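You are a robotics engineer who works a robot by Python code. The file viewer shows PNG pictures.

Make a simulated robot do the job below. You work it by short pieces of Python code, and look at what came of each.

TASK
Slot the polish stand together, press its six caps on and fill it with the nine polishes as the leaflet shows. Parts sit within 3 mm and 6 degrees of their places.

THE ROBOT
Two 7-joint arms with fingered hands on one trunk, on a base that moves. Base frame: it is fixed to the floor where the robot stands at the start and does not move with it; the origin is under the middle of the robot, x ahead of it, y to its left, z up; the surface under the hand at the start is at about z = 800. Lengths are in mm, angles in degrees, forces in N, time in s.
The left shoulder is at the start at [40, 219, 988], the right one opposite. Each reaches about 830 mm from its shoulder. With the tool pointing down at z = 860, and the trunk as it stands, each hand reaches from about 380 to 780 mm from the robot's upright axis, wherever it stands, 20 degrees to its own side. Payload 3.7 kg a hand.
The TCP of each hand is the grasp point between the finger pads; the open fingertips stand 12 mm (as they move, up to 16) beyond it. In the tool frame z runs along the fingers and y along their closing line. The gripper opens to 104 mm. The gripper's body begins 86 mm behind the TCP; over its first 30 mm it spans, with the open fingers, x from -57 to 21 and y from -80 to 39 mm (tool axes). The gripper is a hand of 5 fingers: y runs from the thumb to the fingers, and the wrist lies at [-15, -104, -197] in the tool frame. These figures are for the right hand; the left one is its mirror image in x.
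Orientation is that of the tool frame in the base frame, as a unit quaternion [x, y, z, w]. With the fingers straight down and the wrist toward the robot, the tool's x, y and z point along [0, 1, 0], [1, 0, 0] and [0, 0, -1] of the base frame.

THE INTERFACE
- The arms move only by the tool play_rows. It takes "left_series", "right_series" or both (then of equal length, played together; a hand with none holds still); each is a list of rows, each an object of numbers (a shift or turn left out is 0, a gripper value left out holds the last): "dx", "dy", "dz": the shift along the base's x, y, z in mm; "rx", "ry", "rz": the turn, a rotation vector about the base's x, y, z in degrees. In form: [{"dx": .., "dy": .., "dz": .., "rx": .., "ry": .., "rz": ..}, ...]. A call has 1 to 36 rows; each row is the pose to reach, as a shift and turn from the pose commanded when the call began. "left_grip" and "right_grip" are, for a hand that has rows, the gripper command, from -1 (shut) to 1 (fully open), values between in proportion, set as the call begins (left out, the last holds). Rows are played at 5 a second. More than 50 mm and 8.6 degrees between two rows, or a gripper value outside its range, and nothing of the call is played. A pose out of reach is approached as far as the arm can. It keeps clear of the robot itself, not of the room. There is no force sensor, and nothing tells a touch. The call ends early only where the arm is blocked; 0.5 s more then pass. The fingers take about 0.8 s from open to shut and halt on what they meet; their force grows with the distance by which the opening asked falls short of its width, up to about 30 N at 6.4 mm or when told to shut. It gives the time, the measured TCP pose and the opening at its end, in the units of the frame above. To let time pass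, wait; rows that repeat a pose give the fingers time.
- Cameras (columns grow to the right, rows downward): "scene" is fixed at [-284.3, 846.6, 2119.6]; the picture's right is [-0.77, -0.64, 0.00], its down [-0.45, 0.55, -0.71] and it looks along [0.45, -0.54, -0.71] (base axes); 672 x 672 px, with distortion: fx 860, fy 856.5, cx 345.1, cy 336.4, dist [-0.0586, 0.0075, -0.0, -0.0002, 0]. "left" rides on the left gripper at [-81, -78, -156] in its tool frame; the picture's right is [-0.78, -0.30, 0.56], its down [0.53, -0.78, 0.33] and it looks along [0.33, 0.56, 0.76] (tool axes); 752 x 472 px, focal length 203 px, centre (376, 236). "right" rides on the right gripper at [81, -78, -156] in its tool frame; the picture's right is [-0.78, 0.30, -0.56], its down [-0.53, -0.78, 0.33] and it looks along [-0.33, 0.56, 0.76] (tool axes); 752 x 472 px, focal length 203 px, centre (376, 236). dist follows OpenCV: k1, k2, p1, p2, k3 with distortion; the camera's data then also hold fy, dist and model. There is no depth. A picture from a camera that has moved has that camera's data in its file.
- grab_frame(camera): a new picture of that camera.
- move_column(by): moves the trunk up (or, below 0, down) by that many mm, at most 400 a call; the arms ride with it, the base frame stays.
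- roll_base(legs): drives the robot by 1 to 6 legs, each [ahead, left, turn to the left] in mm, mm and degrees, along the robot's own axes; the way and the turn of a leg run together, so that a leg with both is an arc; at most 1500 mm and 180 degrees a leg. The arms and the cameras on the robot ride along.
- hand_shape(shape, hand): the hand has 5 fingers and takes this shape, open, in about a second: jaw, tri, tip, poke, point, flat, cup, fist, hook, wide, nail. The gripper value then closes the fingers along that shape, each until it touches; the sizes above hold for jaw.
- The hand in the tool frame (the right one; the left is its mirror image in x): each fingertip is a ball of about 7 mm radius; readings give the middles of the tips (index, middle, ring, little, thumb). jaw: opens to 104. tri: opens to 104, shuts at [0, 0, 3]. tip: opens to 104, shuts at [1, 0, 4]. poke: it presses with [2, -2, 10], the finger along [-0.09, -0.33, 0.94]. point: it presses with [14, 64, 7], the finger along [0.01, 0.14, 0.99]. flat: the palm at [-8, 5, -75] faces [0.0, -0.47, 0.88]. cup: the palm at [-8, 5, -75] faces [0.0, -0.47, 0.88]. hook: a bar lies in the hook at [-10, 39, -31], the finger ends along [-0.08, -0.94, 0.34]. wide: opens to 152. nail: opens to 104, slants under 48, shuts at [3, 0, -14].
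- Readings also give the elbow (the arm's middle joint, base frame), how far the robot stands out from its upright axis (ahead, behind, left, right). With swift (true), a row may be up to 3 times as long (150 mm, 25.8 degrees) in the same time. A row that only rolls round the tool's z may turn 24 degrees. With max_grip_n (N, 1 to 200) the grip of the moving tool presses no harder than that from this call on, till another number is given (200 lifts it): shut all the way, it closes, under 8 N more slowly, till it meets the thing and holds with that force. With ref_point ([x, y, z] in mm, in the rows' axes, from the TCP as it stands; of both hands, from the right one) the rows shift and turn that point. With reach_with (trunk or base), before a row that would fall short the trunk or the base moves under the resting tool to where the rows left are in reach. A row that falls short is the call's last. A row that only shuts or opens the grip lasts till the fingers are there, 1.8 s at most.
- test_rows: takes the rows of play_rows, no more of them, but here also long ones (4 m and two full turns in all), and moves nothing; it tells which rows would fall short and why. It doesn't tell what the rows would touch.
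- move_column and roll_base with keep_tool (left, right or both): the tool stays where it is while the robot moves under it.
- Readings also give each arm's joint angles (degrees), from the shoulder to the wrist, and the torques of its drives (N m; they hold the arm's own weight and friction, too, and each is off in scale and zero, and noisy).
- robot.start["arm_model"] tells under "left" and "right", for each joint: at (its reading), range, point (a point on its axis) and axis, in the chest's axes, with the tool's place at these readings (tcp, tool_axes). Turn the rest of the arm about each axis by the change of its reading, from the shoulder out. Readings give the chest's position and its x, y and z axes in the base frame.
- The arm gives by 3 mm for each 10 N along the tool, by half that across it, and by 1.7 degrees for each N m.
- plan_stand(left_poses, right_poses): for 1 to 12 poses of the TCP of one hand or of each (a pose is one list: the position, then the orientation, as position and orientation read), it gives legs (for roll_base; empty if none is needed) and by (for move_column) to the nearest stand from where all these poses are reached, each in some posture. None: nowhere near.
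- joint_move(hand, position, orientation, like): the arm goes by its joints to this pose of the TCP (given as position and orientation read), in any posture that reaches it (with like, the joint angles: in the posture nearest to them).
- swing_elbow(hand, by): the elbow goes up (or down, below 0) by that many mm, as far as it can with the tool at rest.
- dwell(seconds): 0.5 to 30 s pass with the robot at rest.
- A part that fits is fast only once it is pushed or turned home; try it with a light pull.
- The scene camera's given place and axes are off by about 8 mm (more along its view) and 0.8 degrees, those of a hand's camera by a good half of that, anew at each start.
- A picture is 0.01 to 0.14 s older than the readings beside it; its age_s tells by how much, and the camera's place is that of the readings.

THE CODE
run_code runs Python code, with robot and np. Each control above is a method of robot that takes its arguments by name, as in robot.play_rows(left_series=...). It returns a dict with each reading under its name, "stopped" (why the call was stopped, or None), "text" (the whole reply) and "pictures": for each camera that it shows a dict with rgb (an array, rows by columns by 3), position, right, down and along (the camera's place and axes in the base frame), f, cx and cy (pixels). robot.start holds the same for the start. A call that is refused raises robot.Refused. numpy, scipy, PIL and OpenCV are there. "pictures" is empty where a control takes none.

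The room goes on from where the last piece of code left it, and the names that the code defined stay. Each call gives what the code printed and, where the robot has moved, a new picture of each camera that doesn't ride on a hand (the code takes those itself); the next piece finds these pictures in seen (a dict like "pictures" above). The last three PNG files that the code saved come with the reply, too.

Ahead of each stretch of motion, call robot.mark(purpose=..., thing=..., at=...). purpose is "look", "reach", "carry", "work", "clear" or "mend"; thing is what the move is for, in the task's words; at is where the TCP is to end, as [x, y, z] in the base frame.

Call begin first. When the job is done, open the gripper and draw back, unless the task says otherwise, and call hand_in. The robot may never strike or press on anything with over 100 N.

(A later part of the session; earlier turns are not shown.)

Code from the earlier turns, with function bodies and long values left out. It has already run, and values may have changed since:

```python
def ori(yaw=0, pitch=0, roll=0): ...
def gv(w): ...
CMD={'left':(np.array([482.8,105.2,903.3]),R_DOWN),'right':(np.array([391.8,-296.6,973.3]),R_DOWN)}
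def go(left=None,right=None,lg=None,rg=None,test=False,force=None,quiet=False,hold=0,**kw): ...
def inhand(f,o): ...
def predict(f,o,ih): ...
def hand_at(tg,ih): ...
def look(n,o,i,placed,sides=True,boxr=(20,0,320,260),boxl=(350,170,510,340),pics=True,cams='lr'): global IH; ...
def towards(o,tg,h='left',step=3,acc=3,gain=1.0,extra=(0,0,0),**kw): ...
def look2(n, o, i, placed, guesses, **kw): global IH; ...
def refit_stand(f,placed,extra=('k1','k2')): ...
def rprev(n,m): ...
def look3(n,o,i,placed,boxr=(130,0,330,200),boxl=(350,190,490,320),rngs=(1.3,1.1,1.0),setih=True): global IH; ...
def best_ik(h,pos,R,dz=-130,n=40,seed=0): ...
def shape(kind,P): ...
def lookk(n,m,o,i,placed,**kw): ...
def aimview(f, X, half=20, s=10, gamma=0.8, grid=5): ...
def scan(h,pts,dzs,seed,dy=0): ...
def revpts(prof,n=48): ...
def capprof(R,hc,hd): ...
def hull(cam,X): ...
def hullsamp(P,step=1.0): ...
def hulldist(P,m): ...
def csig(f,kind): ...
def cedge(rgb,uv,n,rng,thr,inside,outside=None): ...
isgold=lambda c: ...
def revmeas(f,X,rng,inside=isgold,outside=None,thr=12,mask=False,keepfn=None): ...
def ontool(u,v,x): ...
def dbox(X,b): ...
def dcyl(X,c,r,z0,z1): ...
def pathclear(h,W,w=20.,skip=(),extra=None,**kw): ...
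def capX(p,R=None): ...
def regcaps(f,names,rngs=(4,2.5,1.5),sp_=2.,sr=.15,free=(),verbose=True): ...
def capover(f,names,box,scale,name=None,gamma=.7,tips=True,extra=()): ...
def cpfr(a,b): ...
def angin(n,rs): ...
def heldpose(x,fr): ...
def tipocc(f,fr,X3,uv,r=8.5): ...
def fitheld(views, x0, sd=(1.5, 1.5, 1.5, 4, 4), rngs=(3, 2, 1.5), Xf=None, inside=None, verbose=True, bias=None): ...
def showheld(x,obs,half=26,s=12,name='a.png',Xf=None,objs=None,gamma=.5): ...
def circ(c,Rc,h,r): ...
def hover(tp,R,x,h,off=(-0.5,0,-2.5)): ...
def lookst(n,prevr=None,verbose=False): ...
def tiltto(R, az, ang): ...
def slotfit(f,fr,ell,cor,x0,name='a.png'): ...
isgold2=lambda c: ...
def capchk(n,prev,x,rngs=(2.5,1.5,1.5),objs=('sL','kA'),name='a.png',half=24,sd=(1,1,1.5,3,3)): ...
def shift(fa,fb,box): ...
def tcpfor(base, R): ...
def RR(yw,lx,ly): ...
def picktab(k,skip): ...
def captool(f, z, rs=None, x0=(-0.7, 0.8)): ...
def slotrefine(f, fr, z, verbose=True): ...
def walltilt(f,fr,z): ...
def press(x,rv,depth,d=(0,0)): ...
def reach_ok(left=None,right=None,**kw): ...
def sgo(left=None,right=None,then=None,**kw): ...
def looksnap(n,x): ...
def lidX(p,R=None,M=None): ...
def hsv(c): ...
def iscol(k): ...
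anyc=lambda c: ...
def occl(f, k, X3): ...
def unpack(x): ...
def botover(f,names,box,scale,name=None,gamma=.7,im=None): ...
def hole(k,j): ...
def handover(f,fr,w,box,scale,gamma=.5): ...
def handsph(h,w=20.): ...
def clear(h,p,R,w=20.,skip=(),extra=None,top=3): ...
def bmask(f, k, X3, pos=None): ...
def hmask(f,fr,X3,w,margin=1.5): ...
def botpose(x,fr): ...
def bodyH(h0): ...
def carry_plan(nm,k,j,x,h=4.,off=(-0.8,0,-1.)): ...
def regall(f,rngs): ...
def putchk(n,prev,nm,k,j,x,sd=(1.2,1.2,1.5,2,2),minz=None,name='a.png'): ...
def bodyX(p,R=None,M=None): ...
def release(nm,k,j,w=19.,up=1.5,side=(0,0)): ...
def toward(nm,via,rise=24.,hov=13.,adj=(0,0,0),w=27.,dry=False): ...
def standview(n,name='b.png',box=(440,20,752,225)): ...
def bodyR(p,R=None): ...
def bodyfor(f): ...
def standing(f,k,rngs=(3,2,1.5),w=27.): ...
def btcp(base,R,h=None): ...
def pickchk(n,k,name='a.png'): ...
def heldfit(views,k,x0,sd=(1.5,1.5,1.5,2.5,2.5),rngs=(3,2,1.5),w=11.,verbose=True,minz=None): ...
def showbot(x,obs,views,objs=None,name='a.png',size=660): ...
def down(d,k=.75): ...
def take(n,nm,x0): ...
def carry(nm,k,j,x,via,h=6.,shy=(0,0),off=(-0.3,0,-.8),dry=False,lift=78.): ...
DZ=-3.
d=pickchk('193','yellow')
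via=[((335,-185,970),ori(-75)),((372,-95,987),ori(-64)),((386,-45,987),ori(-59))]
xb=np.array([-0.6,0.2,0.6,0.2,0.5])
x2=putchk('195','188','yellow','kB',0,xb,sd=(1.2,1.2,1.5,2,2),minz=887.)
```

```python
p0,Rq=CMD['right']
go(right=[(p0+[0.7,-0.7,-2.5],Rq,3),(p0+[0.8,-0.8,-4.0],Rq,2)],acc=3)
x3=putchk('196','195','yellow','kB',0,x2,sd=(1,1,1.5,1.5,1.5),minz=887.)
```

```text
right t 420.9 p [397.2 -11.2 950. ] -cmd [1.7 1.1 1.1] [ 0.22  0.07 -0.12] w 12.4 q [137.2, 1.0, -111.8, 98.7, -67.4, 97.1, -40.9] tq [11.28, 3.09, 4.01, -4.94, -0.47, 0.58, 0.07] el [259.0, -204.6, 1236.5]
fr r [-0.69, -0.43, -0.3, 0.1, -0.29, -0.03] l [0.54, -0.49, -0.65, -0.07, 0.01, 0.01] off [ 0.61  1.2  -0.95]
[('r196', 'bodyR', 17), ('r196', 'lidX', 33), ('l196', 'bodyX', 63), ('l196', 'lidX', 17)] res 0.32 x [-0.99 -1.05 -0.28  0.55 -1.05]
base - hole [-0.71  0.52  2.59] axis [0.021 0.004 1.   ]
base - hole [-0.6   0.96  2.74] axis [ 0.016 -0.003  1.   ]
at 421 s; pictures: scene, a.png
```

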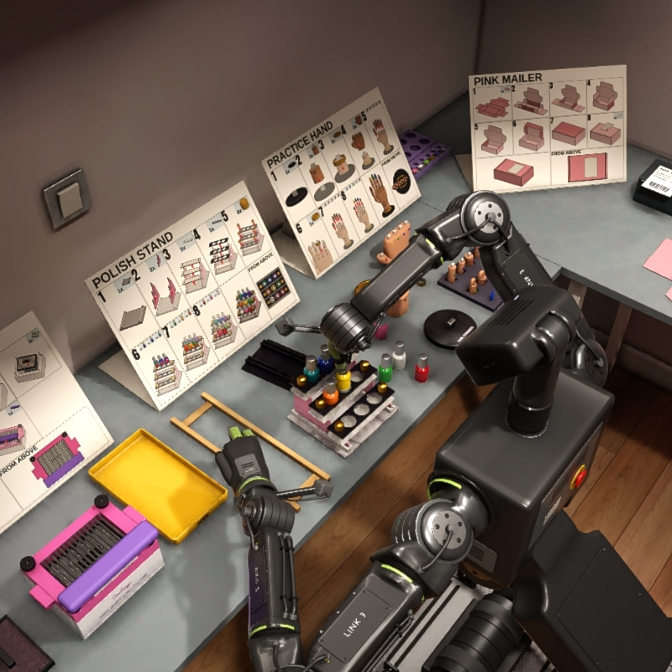

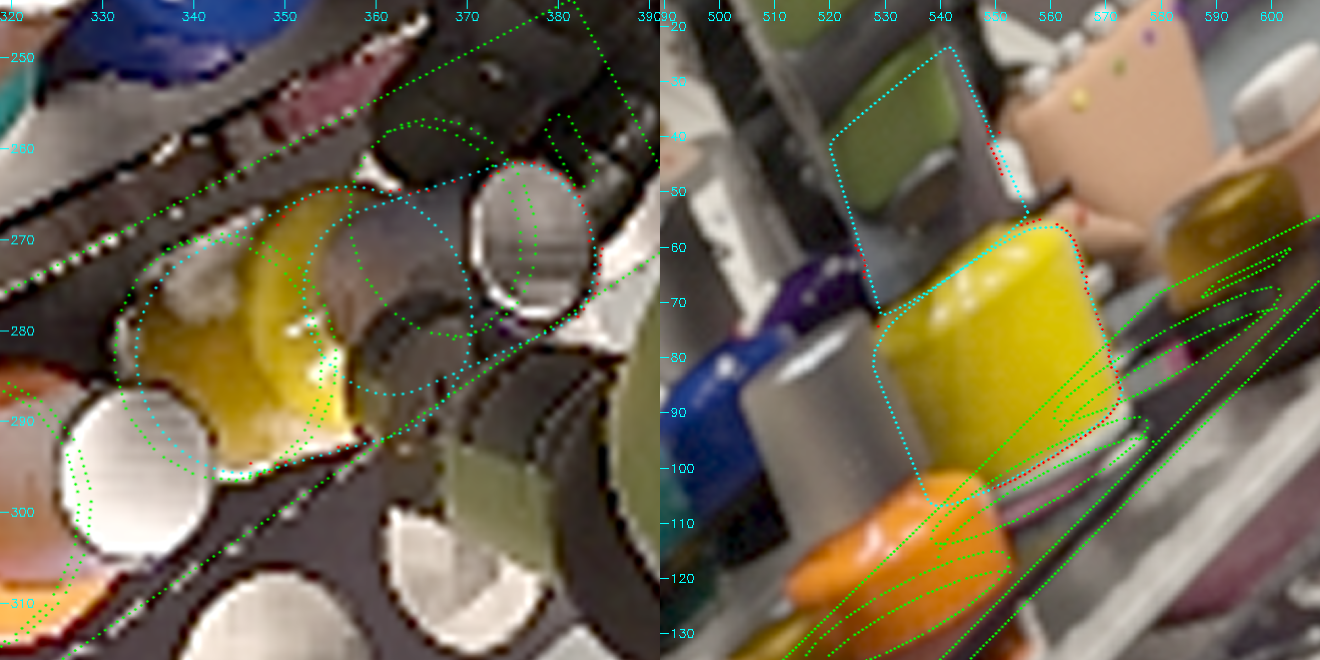

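```python
p0,Rq=CMD['right']
go(right=[(p0+[0.3,-0.4,-1.5],Rq,1.5),(p0+[0.3,-0.4,-7.0],Rq,3)],acc=3)
x4=putchk('197','196','yellow','kB',0,x3,sd=(.7,.7,1.5,1.,1.),minz=887.)
```

```text
right t 421.9 p [397.  -11.9 943.8] -cmd [1.2 0.8 1.9] [ 0.22  0.07 -0.12] w 12.4 q [136.8, 1.0, -112.1, 99.5, -67.8, 96.6, -40.0] tq [10.79, 3.21, 3.73, -4.2, -0.5, 0.54, 0.14] el [261.5, -206.2, 1237.2]
fr r [-0.23, -0.72, -1.17, 0.2, -0.28, -0.12] l [0.46, -0.5, -0.34, -0.05, 0.01, 0.02] off [-0.45  0.07  0.08]
[('r197', 'bodyR', 14), ('r197', 'lidX', 33), ('l197', 'bodyX', 34), ('l197', 'lidX', 17)] res 0.32 x [-1.23 -1.36 -1.36  0.37 -0.7 ]
base - hole [-1.4  -0.67 -3.23] axis [ 0.017 -0.001  1.   ]
base - hole [-1.37 -0.51 -2.16] axis [ 0.01  -0.002  1.   ]
at 422 s; pictures: scene, a.png
```

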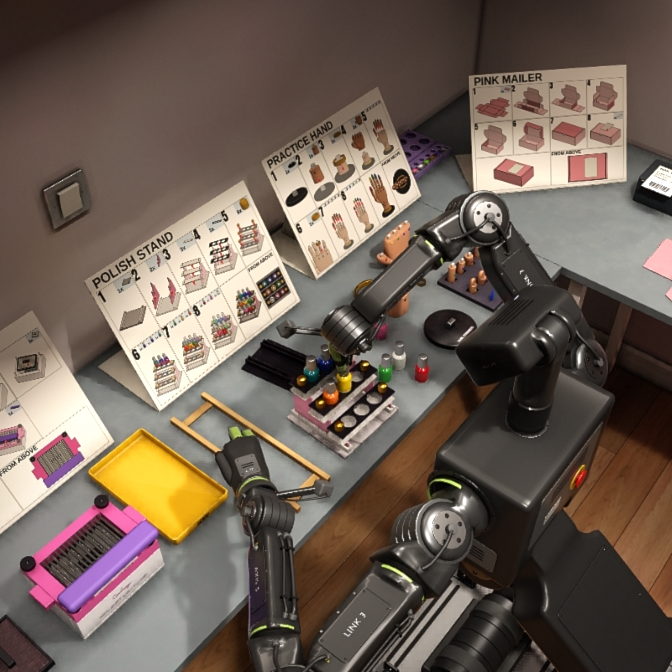

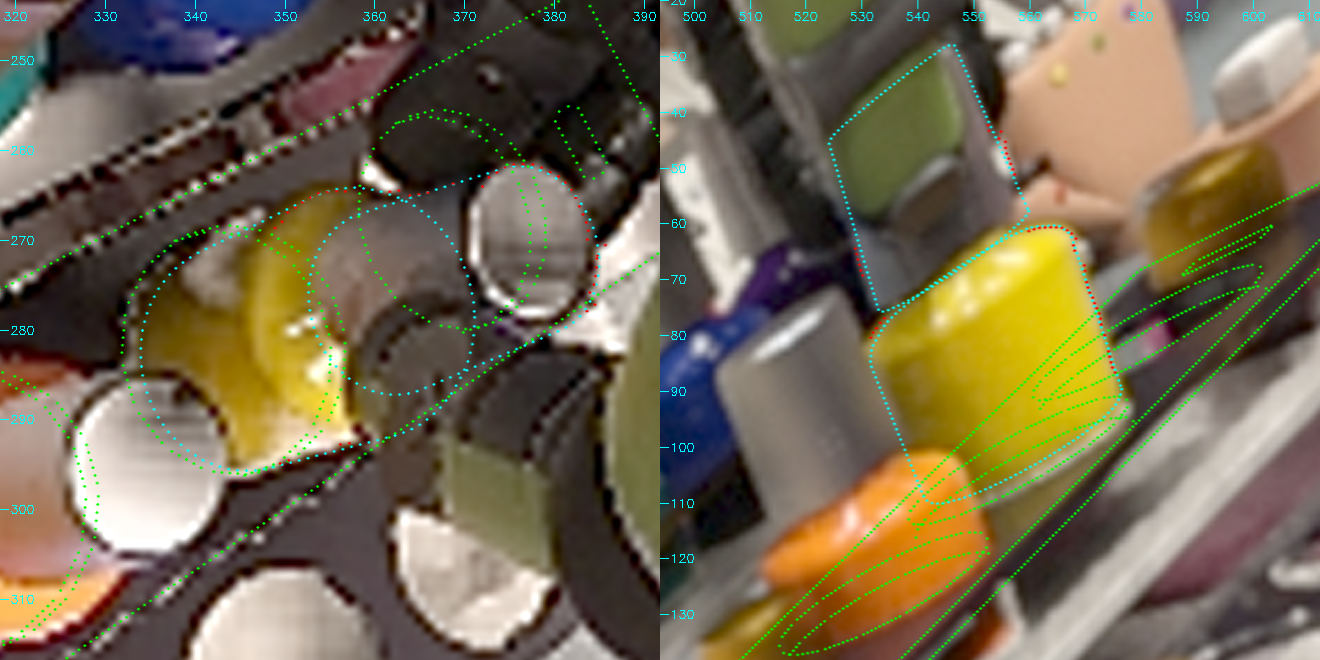

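```python
p0,Rq=CMD['right']
go(right=[(p0+[0.3,0.2,-8],Rq,4),(p0+[0.3,0.3,-16.2],Rq,4)],acc=3)
x5=putchk('198','197','yellow','kB',0,x4,sd=(.7,.7,1.5,1.,1.),minz=888.)
```

```text
right t 423.4 p [396.1 -11.9 926.3] -cmd [0.  0.5 0.6] [ 0.14 -0.08 -0.12] w 12.5 q [135.4, 0.6, -113.0, 100.9, -69.0, 95.1, -38.1] tq [9.98, 2.51, 3.12, -3.4, -0.06, 0.37, 0.1] el [271.1, -204.7, 1229.9]
fr r [0.15, 0.98, -1.95, -0.28, -0.12, -0.15] l [0.57, -0.42, -0.48, -0.05, 0.05, 0.02] off [-0.63  0.78  0.08]
[('r198', 'bodyR', 8), ('r198', 'lidX', 34), ('l198', 'bodyX', 16), ('l198', 'lidX', 12)] res 0.2 x [-1.01 -1.43 -1.77 -0.59 -1.88]
base - hole [ -1.29   0.18 -18.36] axis [0.011 0.004 1.   ]
base - hole [ -1.63  -1.16 -17.92] axis [0.019 0.029 0.999]
at 423 s; pictures: scene, a.png
```

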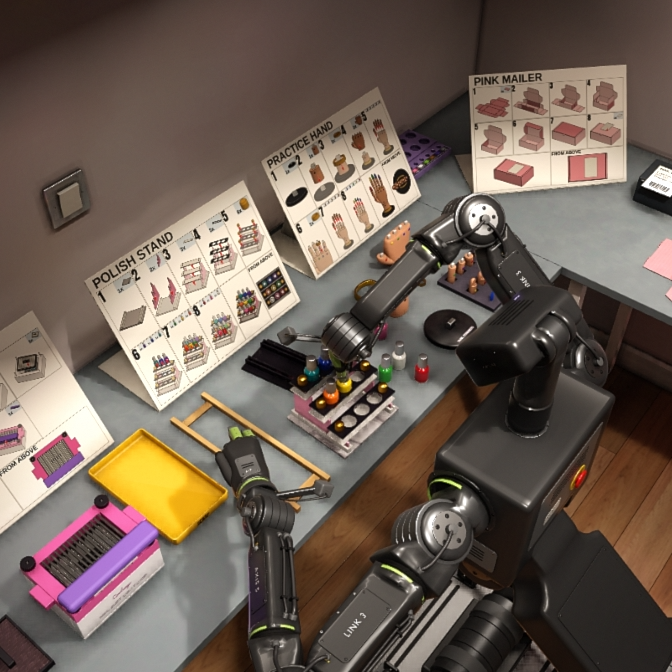

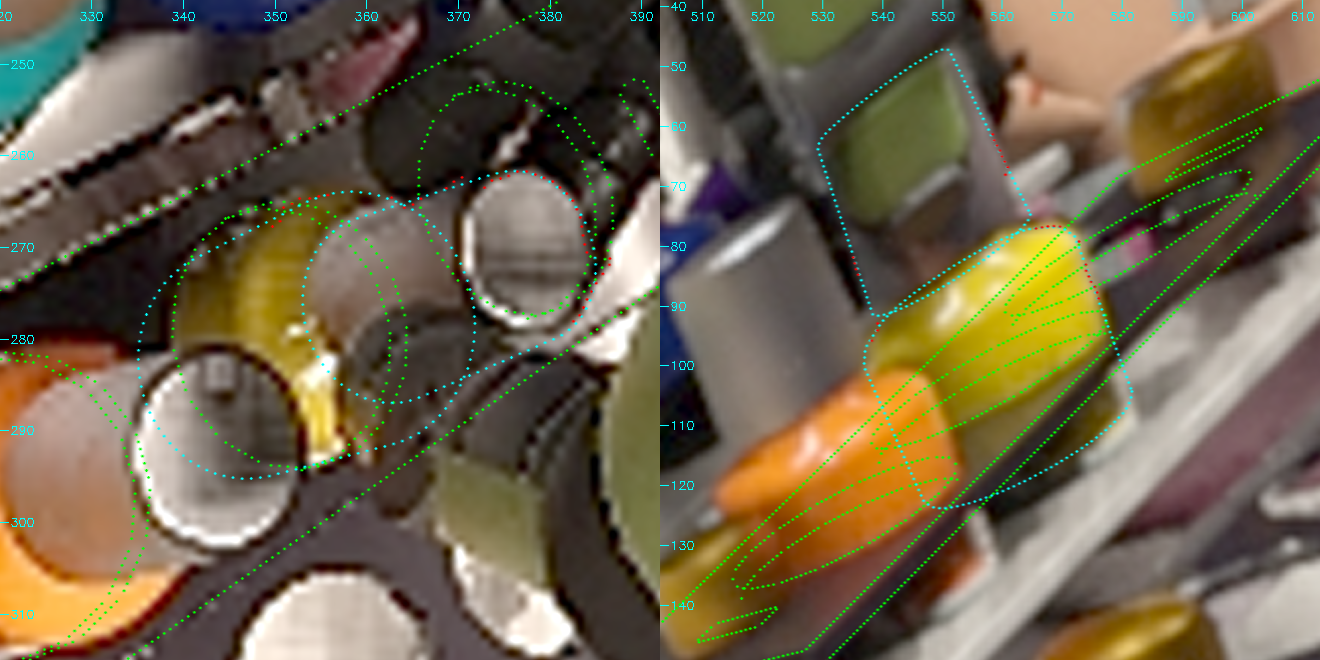

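```python
release('yellow','kB',0,w=18.5,up=0.5)
for w in (19,22,25,27): print(w,clear('right',*CMD['right'],w,top=4))
via=[((390,-45,975),ori(-52)),((387,-110,962),ori(-38))]
print(toward('green',via,rise=30.,adj=(0,-1,DZ),hov=16.,w=27.,dry=True))
```

```text
right t 424.3 p [397.2 -12.7 926.9] -cmd [ 1.1 -0.3  0.7] [ 0.22  0.07 -0.12] w 18.2 q [135.3, 0.7, -113.0, 100.9, -69.0, 95.1, -38.2] tq [11.13, 3.16, 3.86, -4.4, -0.36, 0.66, 0.07] el [271.1, -204.7, 1229.9]
19 [(-1.7, 'yellow', [0, -18, 3]), (3.3, 'kC', [8, 17, 4]), (5.1, 'orange', [0, -26, -12]), (5.1, 'purple', [10, 34, -33])]
22 [(-0.2, 'yellow', [0, -19, 3]), (2.6, 'kC', [8, 18, 4]), (4.0, 'purple', [10, 35, -33]), (4.7, 'orange', [0, -24, -7])]
25 [(1.3, 'yellow', [0, -20, 3]), (2.1, 'kC', [8, 20, 4]), (2.9, 'purple', [10, 36, -33]), (4.2, 'orange', [0, -26, -7])]
27 [(1.7, 'kC', [8, 21, 4]), (2.2, 'purple', [10, 37, -33]), (2.3, 'yellow', [0, -22, 3]), (3.9, 'orange', [0, -27, -7])]
2yel 8pur 8pur 12pur 24pur 37s4 40kC 41gre 22gre 11gre 5gre 4gre 3gre
13 rows every row is in reach
True
at 424 s; pictures: scene
```

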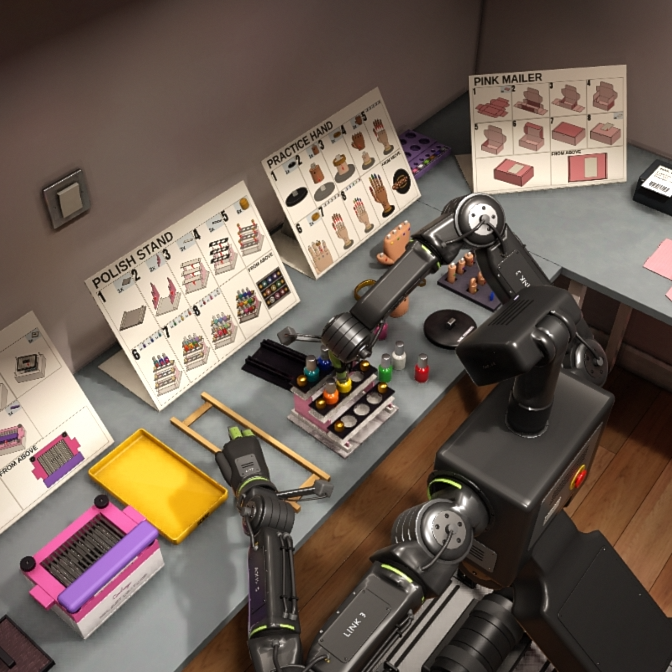

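```python
W,th=toward('green',via,rise=30.,adj=(0,-1,DZ),hov=16.,w=26.)
p0,Rq=CMD['right']
W=[(p0+[-1.0,0.3,6],Rq,6),(p0+[-2,0,30],Rq,14)]+W[1:]
pathclear('right',W,w=23)
sgo(right=W,then=th,rg=gv(23))
d=pickchk('199','green'); standview('199')
```

```text
2yel 8pur 9pur 13pur 24pur 37s4 40kC 41gre 22gre 10gre 4gre 3gre 2gre
2yel 5yel 11pur 12pur 20pur 35s4 39kC 43s5 26gre 12gre 5gre
13 rows every row is in reach
right t 426.9 p [ 387.6 -138.8  877.6] -cmd [-1.1  1.9  0. ] [ 0.36  0.07 -0.1 ] w 21.6 q [133.4, 30.2, -119.4, 131.6, -95.4, 84.0, -53.3] tq [10.31, -1.75, 4.47, -3.16, -0.55, 0.47, 0.12] el [253.1, -363.5, 1196.3]
green seen at [ 388.6 -141.6] vs [ 389.  -140.2] [62, 36] grip point in tool [-1.6  2.2 17.8] move [  0.8  -1.9 -14.3]
at 427 s; pictures: scene, a.png, b.png
```

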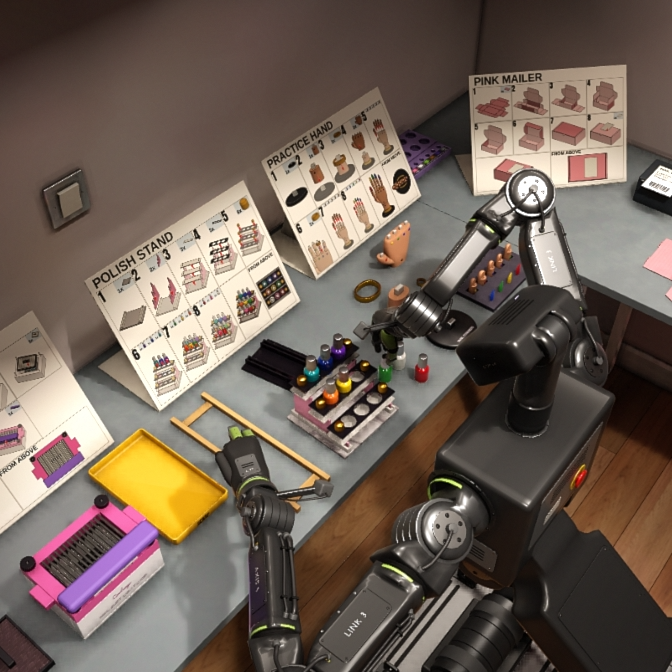

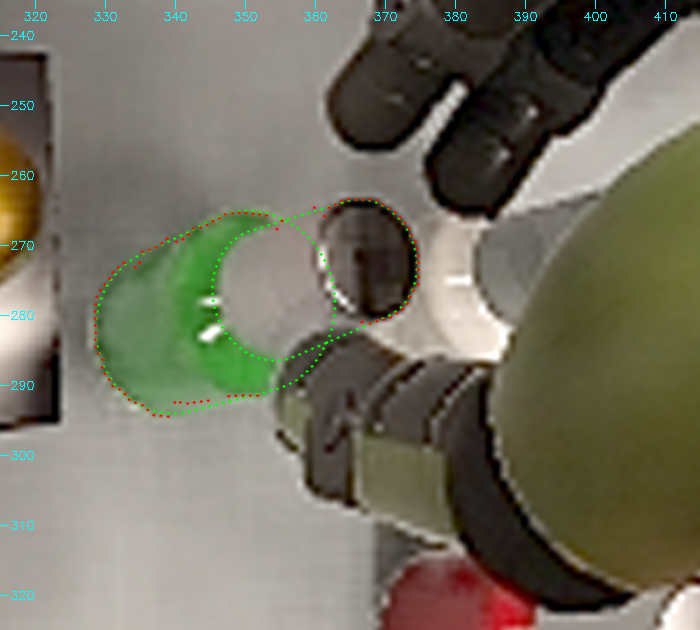

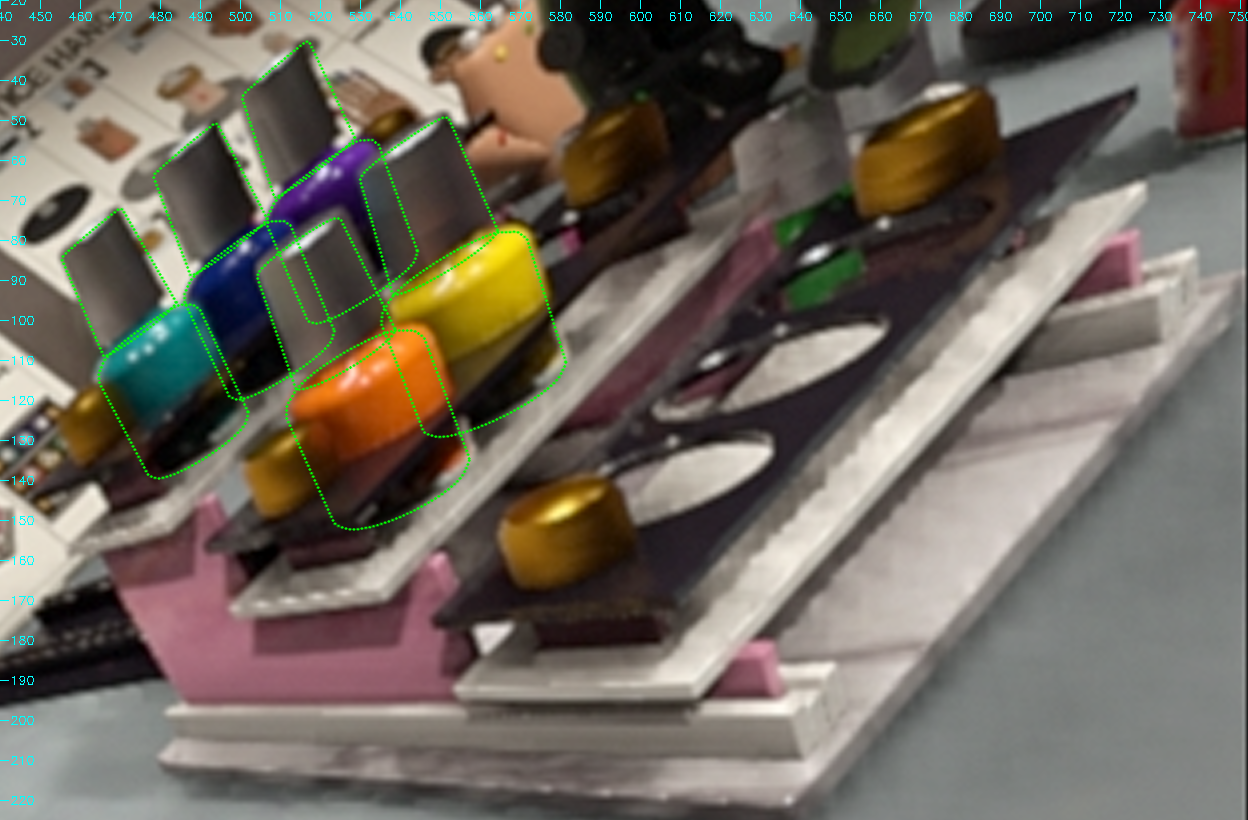

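```python
p0,Rq=CMD['right']
go(right=[(p0+[0.2,-0.7,-5],Rq,5),(p0+[0.2,-0.8,-16.3],Rq,5)],acc=3,rg=gv(27))
d=pickchk('200','green')
```

```text
right t 428.2 p [ 390.  -139.7  861.3] -cmd [1.1 1.8 0. ] [ 0.3   0.17 -0.1 ] w 24.5 q [131.4, 29.8, -120.7, 132.1, -98.2, 83.4, -51.6] tq [10.5, -1.24, 4.65, -3.23, -0.61, 0.4, 0.04] el [260.4, -360.1, 1188.5]
green seen at [ 387.6 -140. ] vs [ 389.  -140.2] [62, 50] grip point in tool [-0.4 -0.1  0.7] move [-0.5  0.2  2.8]
at 428 s; pictures: scene, a.png
```

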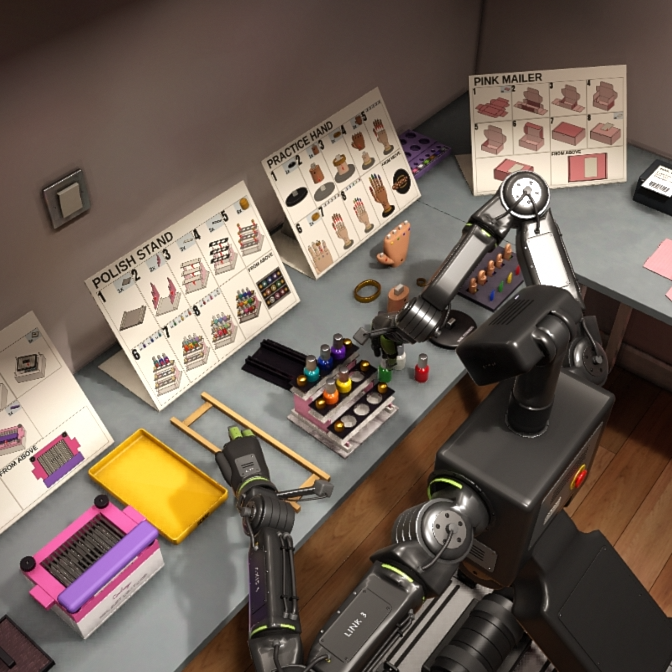

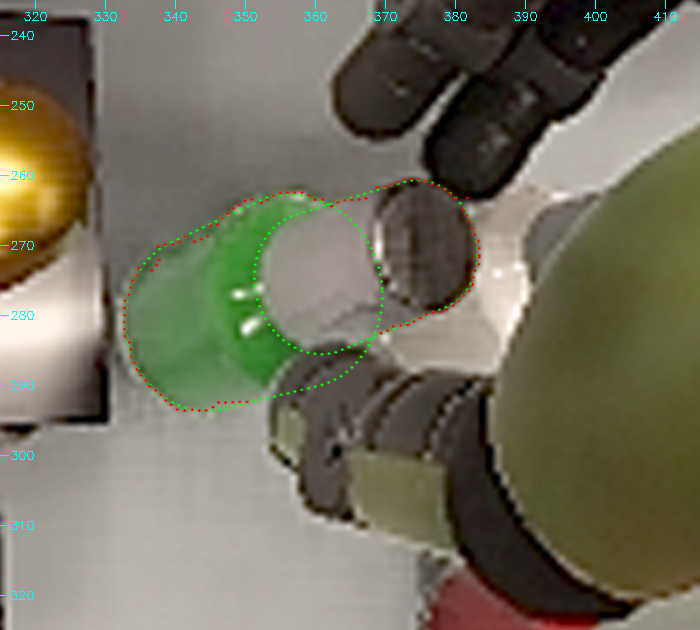

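```python
xb=take('201','green',[-0.3,0.1,0.7,0,0])
via=[((387,-128,972),ori(-41)),((388,-92,988),ori(-51))]
print(carry('green','kB',-1,xb,via,h=6,shy=(0,0.0),dry=True))
```

```text
right t 429.9 p [ 389.9 -139.8  861.5] -cmd [1.  1.7 0.2] [ 0.26  0.01 -0.1 ] w 6.8 q [131.4, 29.9, -120.7, 132.1, -98.2, 83.4, -51.6] tq [10.39, -1.75, 4.08, -2.79, -0.55, 0.45, 0.08] el [261.6, -360.3, 1186.4]
  tips [[9.0, 9.3, 4.3], [-7.6, 12.0, 5.0], [-24.2, -7.3, -61.7], [-36.4, -7.8, -67.7], [-0.2, -11.9, 3.6]]
[('r201', 'bodyR', 54), ('r201', 'lidX', 31)] res 0.28 x [-0.46  1.18  0.97  1.34 -0.3 ]
14whi 16whi 18whi 21whi 28whi 32kB 22s5 18kC 15s5 7s5 4s5 2kB
14 rows every row is in reach
True
at 430 s; pictures: scene, c.png
```

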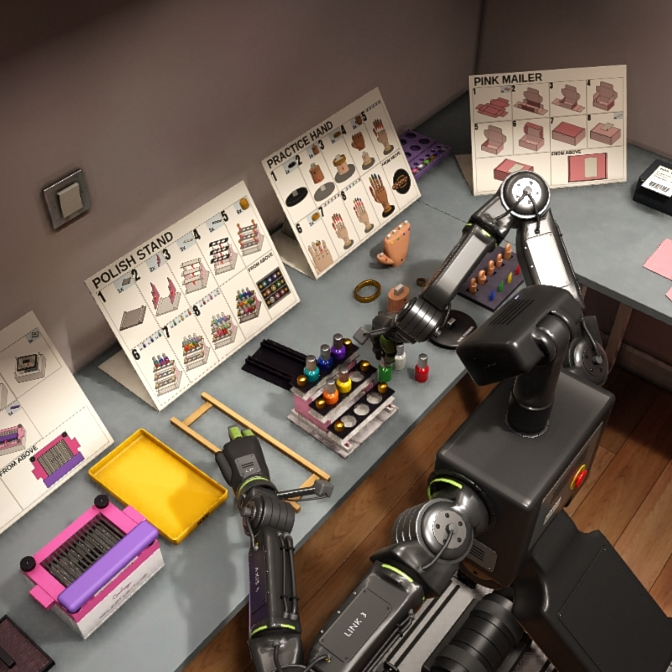

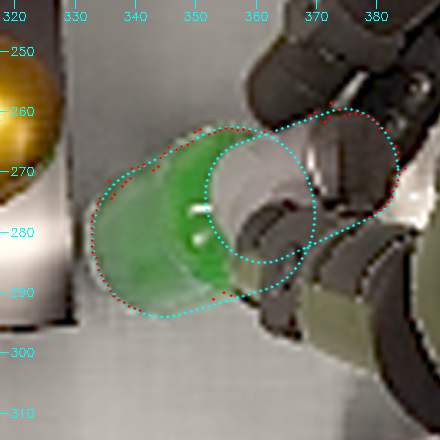

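```python
xb=np.array([-0.5,0.7,0.6,0.7,-0.4])
carry('green','kB',-1,xb,via,h=6,shy=(0,0.3))
x2=putchk('202','195','green','kB',-1,xb,sd=(1.2,1.2,1.5,2,2),minz=887.)
```

```text
14whi 16whi 18whi 21whi 28whi 32kB 22s5 18kC 14s5 7s5 4s5 1kB
14 rows every row is in reach
right t 432.7 p [395.3 -47.9 953.4] -cmd [1.6 0.7 0.5] [ 0.03 -0.11  0.1 ] w 7.4 q [139.0, 7.3, -113.2, 105.1, -68.7, 96.2, -41.4] tq [11.04, 2.87, 3.84, -4.47, -0.55, 0.55, 0.08] el [254.7, -240.7, 1243.8]
fr r [-0.74, -1.06, 0.12, 0.45, -0.38, 0.04] l [0.57, -0.46, -0.57, -0.07, 0.0, -0.02] off [ 0.15  0.13 -0.99]
[('r202', 'bodyR', 28), ('r202', 'lidX', 33), ('l202', 'bodyX', 66), ('l202', 'lidX', 29)] res 0.46 x [ 1.   -0.18 -0.47 -0.28 -1.13]
base - hole [0.87 0.9  5.81] axis [ 0.005 -0.014  1.   ]
base - hole [1.56 1.17 6.89] axis [0.007 0.007 1.   ]
at 433 s; pictures: scene, a.png
```

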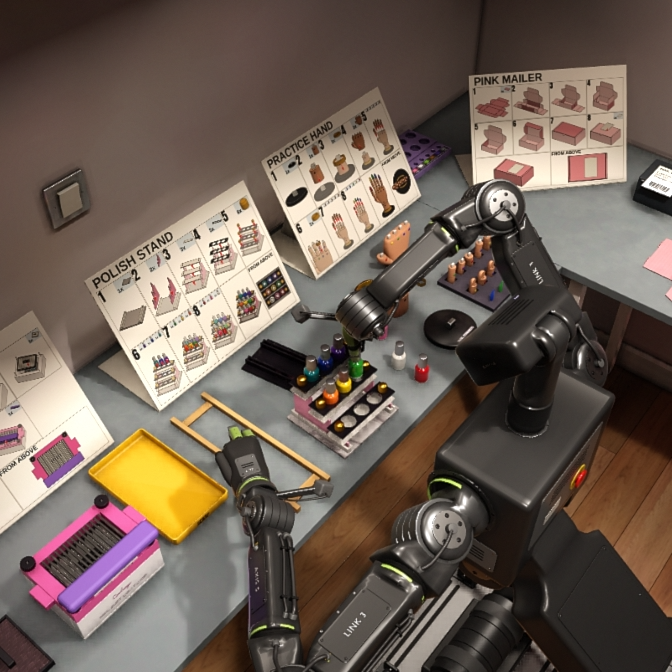

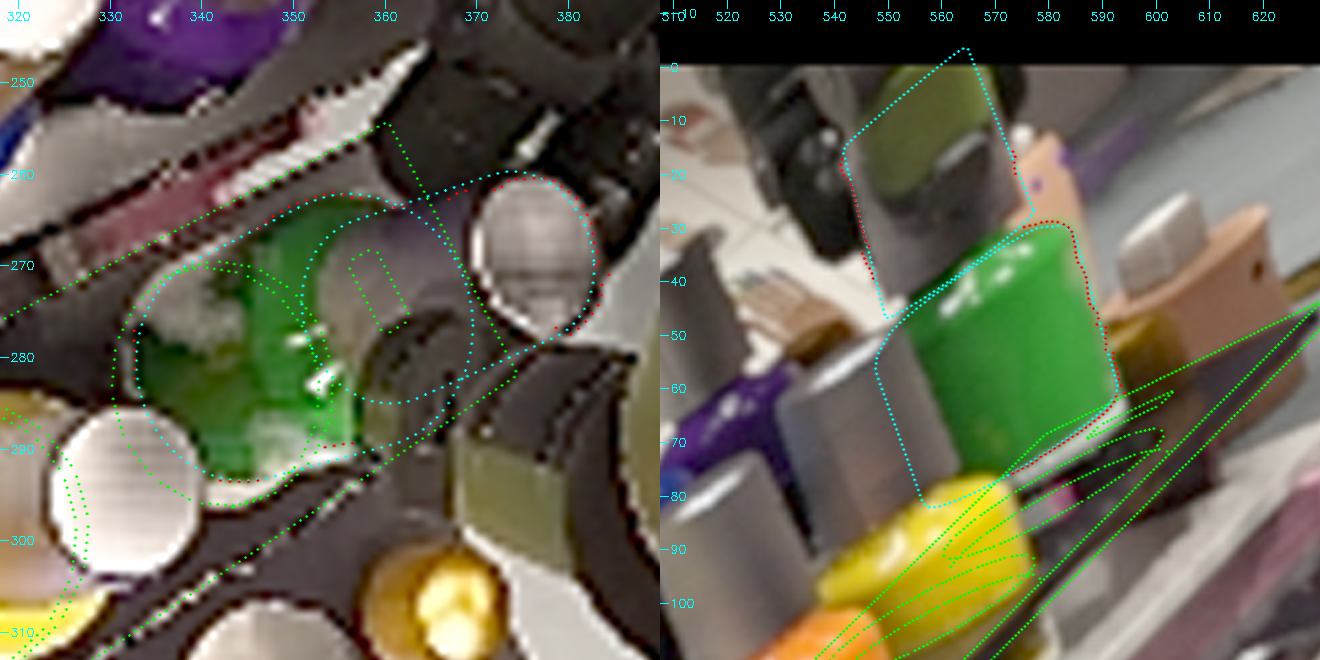

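```python
p0,Rq=CMD['right']
go(right=[(p0+[-0.6,-0.5,-3.5],Rq,2),(p0+[-0.6,-0.5,-9.5],Rq,2.5)],acc=3)
x3=putchk('203','202','green','kB',-1,x2,sd=(.7,.7,1.5,1.,1.),minz=887.)
```

```text
right t 434.0 p [392.7 -49.2 944.3] -cmd [-0.4 -0.1  0.9] [0.11 0.03 0.1 ] w 7.4 q [138.3, 7.2, -113.5, 106.2, -69.2, 95.4, -40.2] tq [10.49, 2.07, 3.35, -4.56, -0.51, 0.53, 0.14] el [255.3, -240.0, 1242.6]
fr r [-0.79, -0.85, -0.42, 0.37, -0.36, -0.07] l [0.54, -0.34, -0.53, -0.06, 0.01, 0.0] off [-1.1  -0.11 -0.2 ]
[('r203', 'bodyR', 19), ('r203', 'lidX', 29), ('l203', 'bodyX', 68), ('l203', 'lidX', 27)] res 0.37 x [ 0.79  0.31  0.07 -0.84 -1.68]
base - hole [-0.24  0.45 -1.82] axis [0.006 0.007 1.   ]
base - hole [-0.31 -0.87 -2.36] axis [0.009 0.02  1.   ]
at 434 s; pictures: scene, a.png
```

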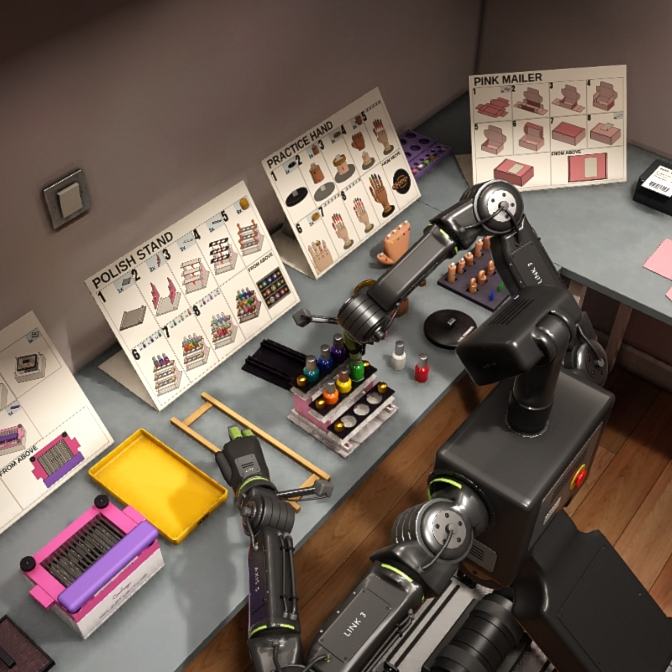

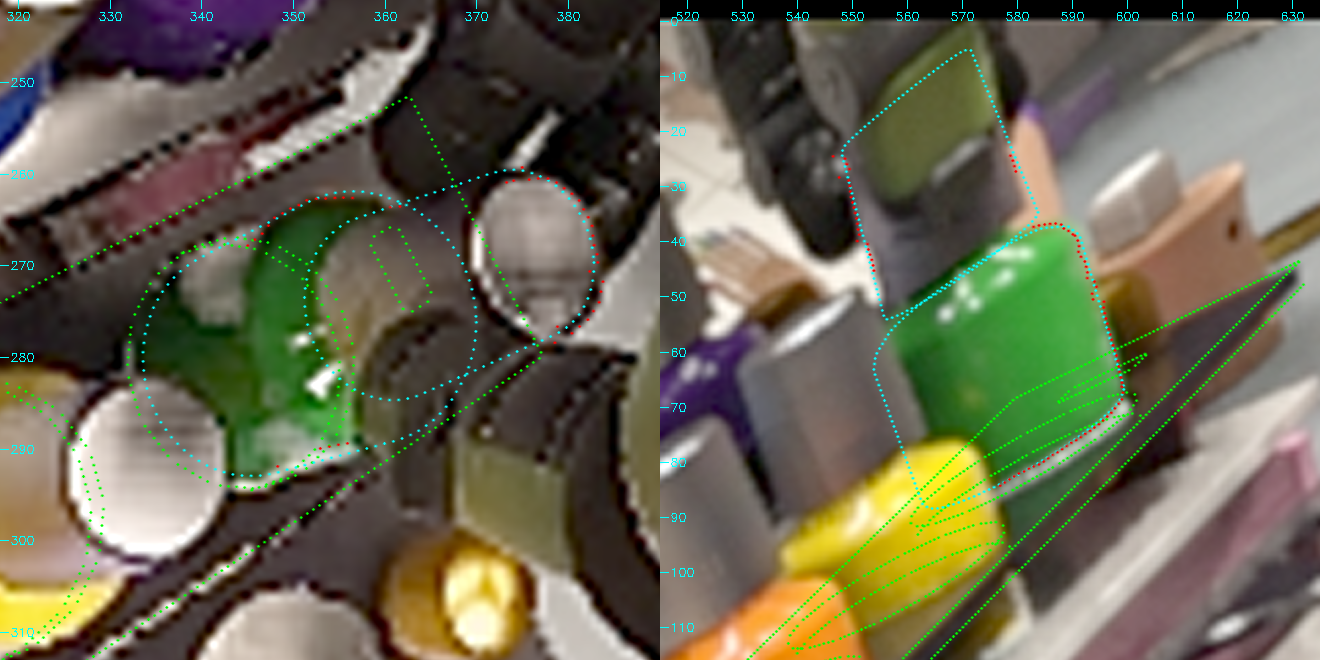

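```python
p0,Rq=CMD['right']
go(right=[(p0+[-0.1,0.1,-8],Rq,4),(p0+[-0.2,0.2,-16.3],Rq,4)],acc=3)
x4=putchk('204','203','green','kB',-1,x3,sd=(.7,.7,1.5,1.,1.),minz=888.)
for w in (12,16,19,23): print(w,clear('right',*CMD['right'],w,top=3))
```

```text
right t 435.3 p [393.3 -48.6 927.9] -cmd [0.4 0.3 0.8] [ 0.03 -0.11  0.1 ] w 7.5 q [136.7, 6.6, -114.4, 107.2, -70.6, 94.0, -38.3] tq [10.82, 1.82, 3.85, -4.2, -0.36, 0.54, 0.06] el [262.5, -237.5, 1235.3]
fr r [-0.28, -0.5, -0.91, 0.2, -0.27, -0.03] l [0.66, -0.42, -0.67, -0.06, -0.0, -0.02] off [ 0.31  0.24 -0.55]
[('r204', 'bodyR', 10), ('r204', 'lidX', 32), ('l204', 'bodyX', 18)] res 0.24 x [-0.29  0.07 -0.54 -1.59 -1.54]
base - hole [  0.76  -0.48 -19.01] axis [0.011 0.023 1.   ]
base - hole [  0.27  -1.45 -18.39] axis [0.002 0.032 0.999]
12 [(6.4, 'purple', [9, 22, -9]), (6.5, 'yellow', [0, -22, -12]), (6.6, 'kC', [8, 13, 4])]
16 [(5.7, 'kC', [8, 15, 4]), (5.7, 'yellow', [0, -21, -7]), (6.1, 'purple', [9, 24, -9])]
19 [(5.0, 'kC', [8, 17, 4]), (5.1, 'yellow', [0, -23, -7]), (6.0, 'purple', [9, 26, -9])]
23 [(4.2, 'kC', [8, 19, 4]), (4.6, 'yellow', [0, -25, -7]), (6.0, 'purple', [9, 28, -9])]
at 435 s; pictures: scene, a.png
```

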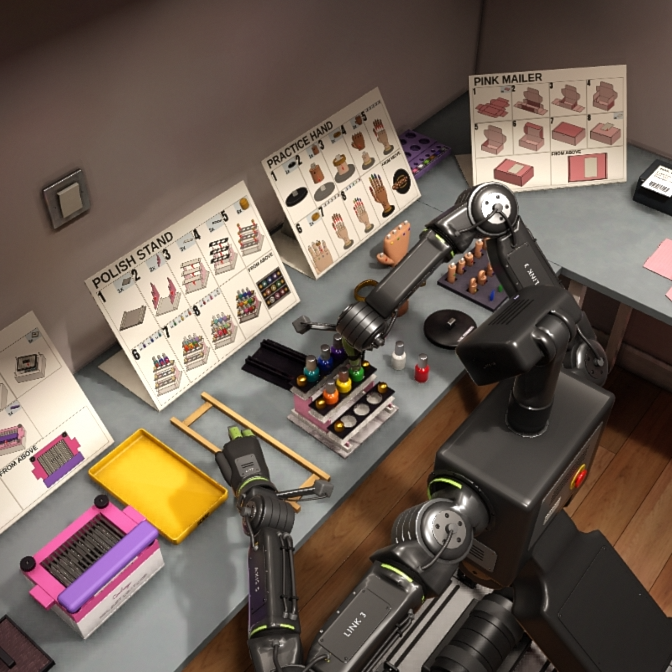

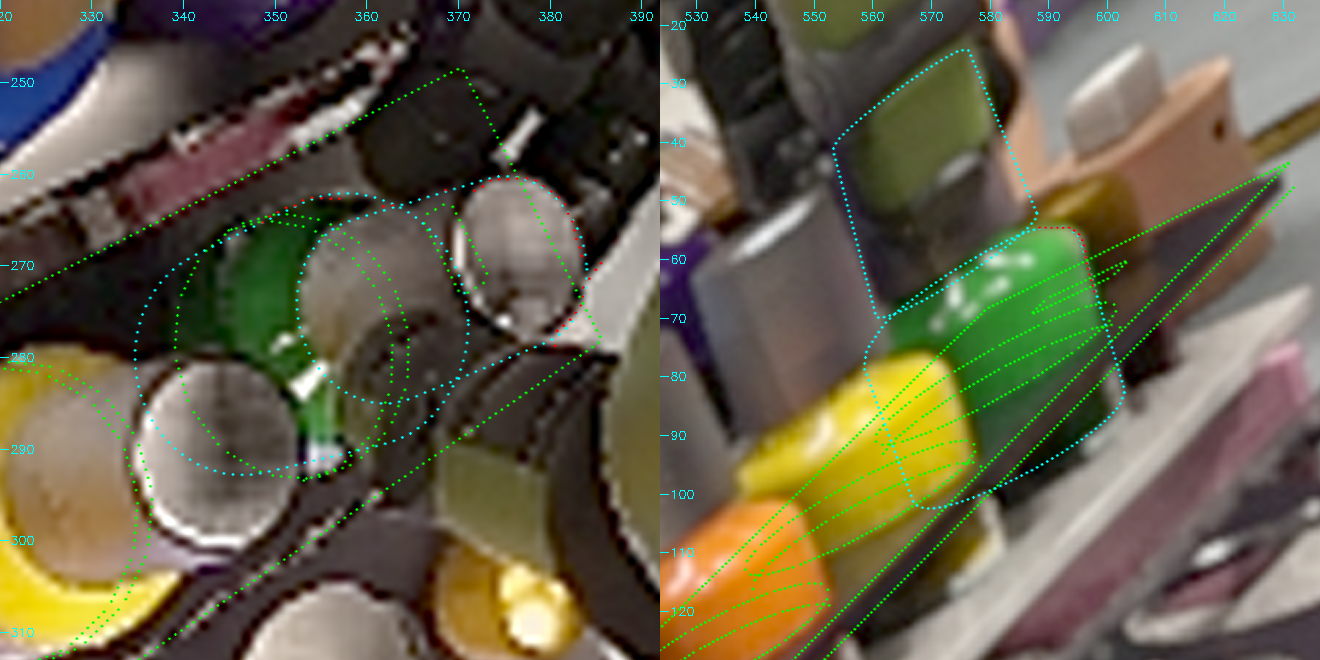

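```python
release('green','kB',-1,w=19,up=-0.7)
via=[((390,-85,972),ori(-58)),((389,-160,955),ori(-60))]
W,th=toward('white',via,rise=30.,adj=(0,-1.5,DZ),hov=16.,w=26.)
p0,Rq=CMD['right']
W=[(p0+[-0.5,0.2,6],Rq,6),(p0+[-1.5,0,30],Rq,14)]+W[1:]
pathclear('right',W,w=24)
print(reach_ok(right=W+th))
```

```text
right t 436.8 p [393.2 -49.2 927.8] -cmd [ 0.3 -0.3  1.4] [ 0.03 -0.11  0.1 ] w 20.2 q [136.7, 6.6, -114.4, 107.4, -70.6, 94.0, -38.1] tq [11.25, 2.03, 3.76, -4.01, -0.38, 0.56, 0.09] el [266.0, -239.3, 1232.4]
4gre 10gre 15pur 25gre 40gre 61kC 58whi 39whi 20whi 9whi 4whi 2whi 2whi
4gre 7gre 14pur 22gre 35gre 56kC 64whi 45whi 25whi 12whi 5whi
13 rows every row is in reach
True
at 437 s; pictures: scene
```

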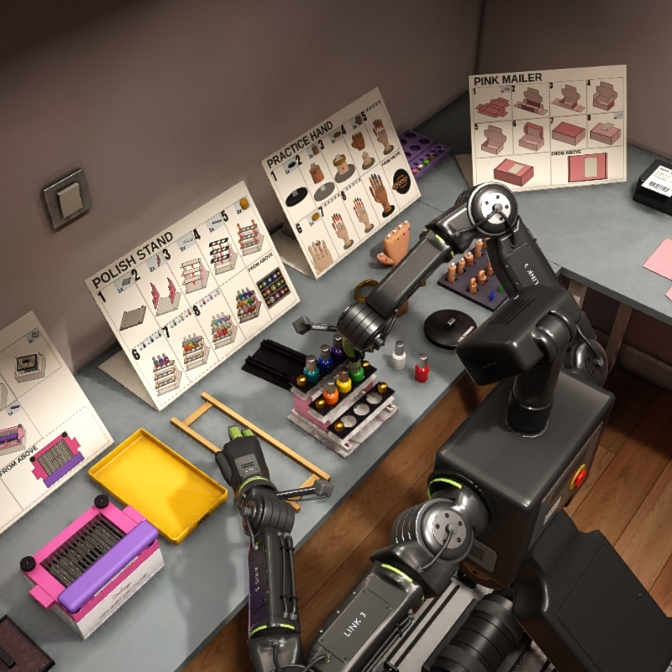

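```python
sgo(right=W,then=th,rg=gv(25))
d=pickchk('205','white'); standview('205')
```

```text
13 rows every row is in reach
right t 439.4 p [ 388.5 -187.5  877.6] -cmd [-0.5  1.   0. ] [ 0.17 -0.19  0.13] w 25.5 q [136.2, 28.9, -126.2, 126.4, -84.8, 90.0, -36.9] tq [10.97, -2.37, 4.27, -3.02, -0.38, 0.63, 0.16] el [247.2, -359.3, 1207.8]
white seen at [ 388.5 -188.7] vs [ 389.  -187.5] [85, 38] grip point in tool [ 0.5 -0.4 16.2] move [  0.3   1.2 -12.7]
at 439 s; pictures: scene, a.png, b.png
```

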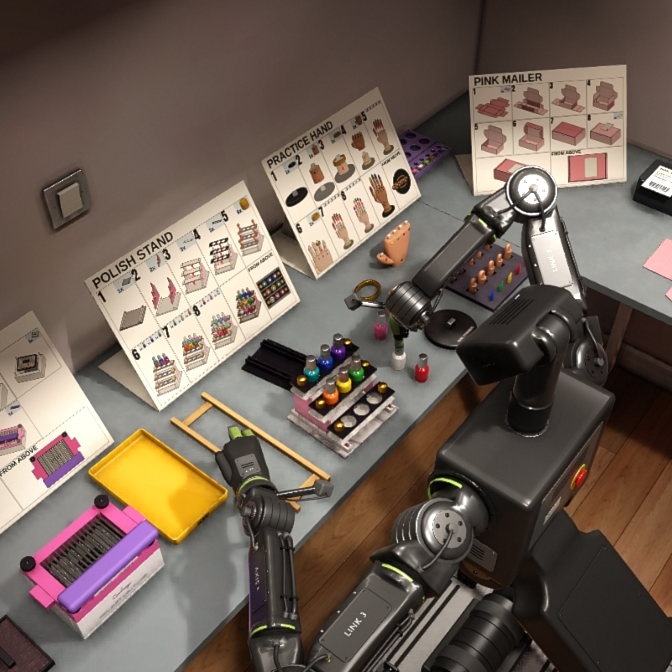

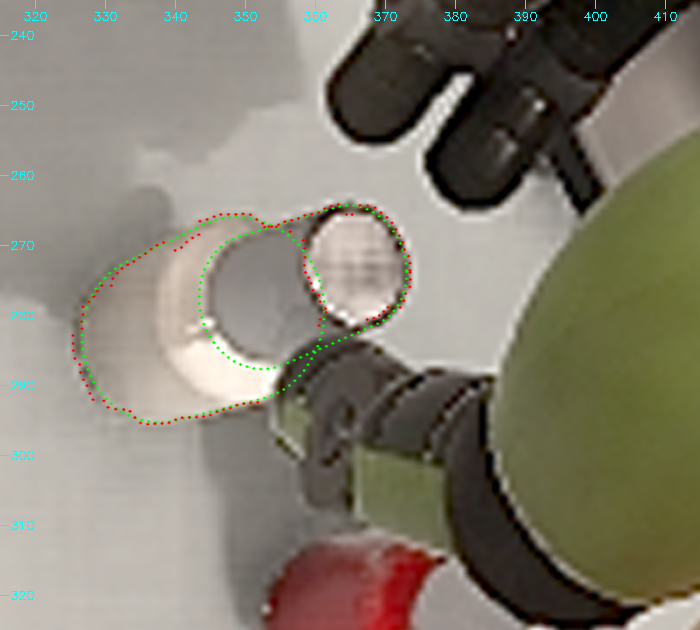

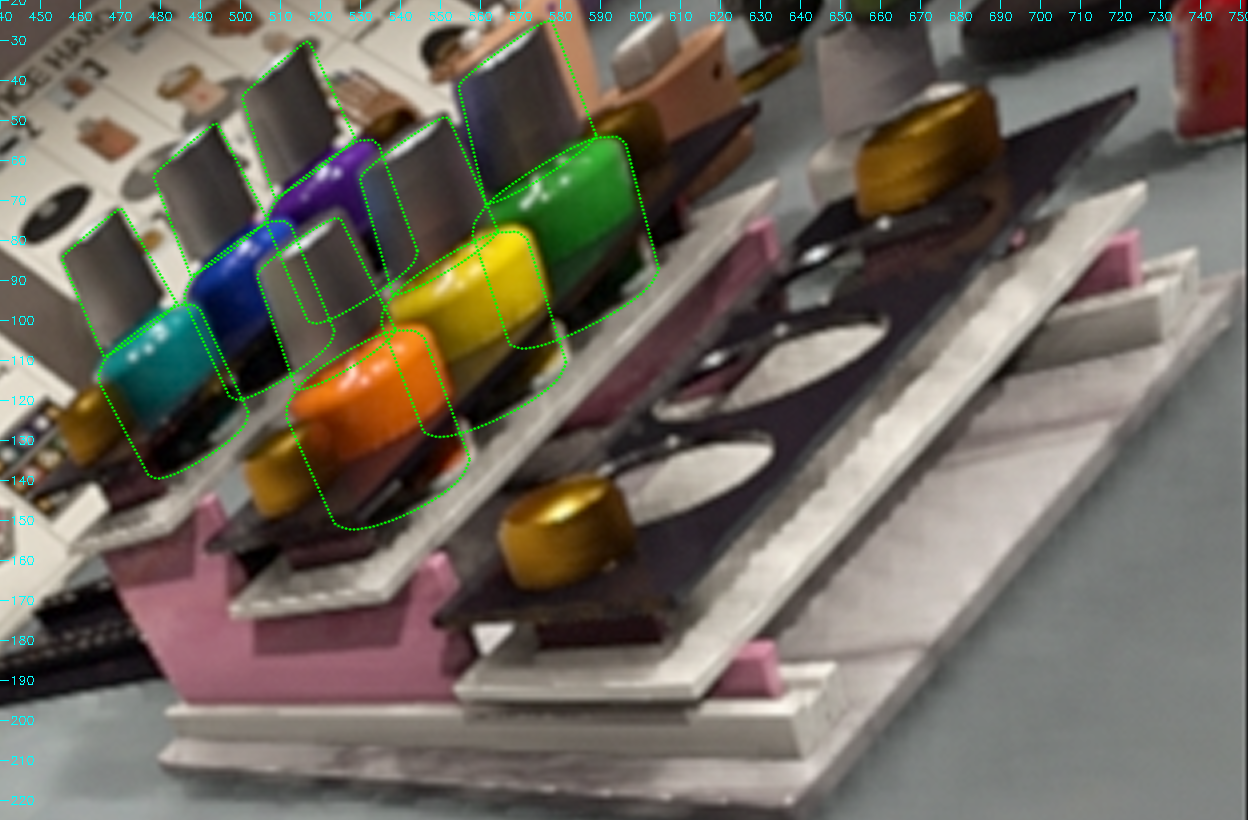

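```python
p0,Rq=CMD['right']
go(right=[(p0+[0.0,0.6,-5],Rq,5),(p0+[0.0,0.7,-15.7],Rq,5)],acc=3)
d=pickchk('206','white')
```

```text
right t 440.7 p [ 389.4 -187.3  863. ] -cmd [0.4 0.5 1.1] [ 0.11  0.03 -0.09] w 25.5 q [134.2, 28.2, -127.0, 126.9, -86.7, 89.0, -34.9] tq [10.43, -2.05, 3.91, -3.43, -0.38, 0.58, 0.04] el [253.7, -354.1, 1198.9]
white seen at [ 388.6 -187.1] vs [ 389.  -187.5] [75, 50] grip point in tool [-0.3  0.4  2.2] move [-0.1  0.1  1.3]
at 441 s; pictures: scene, a.png
```

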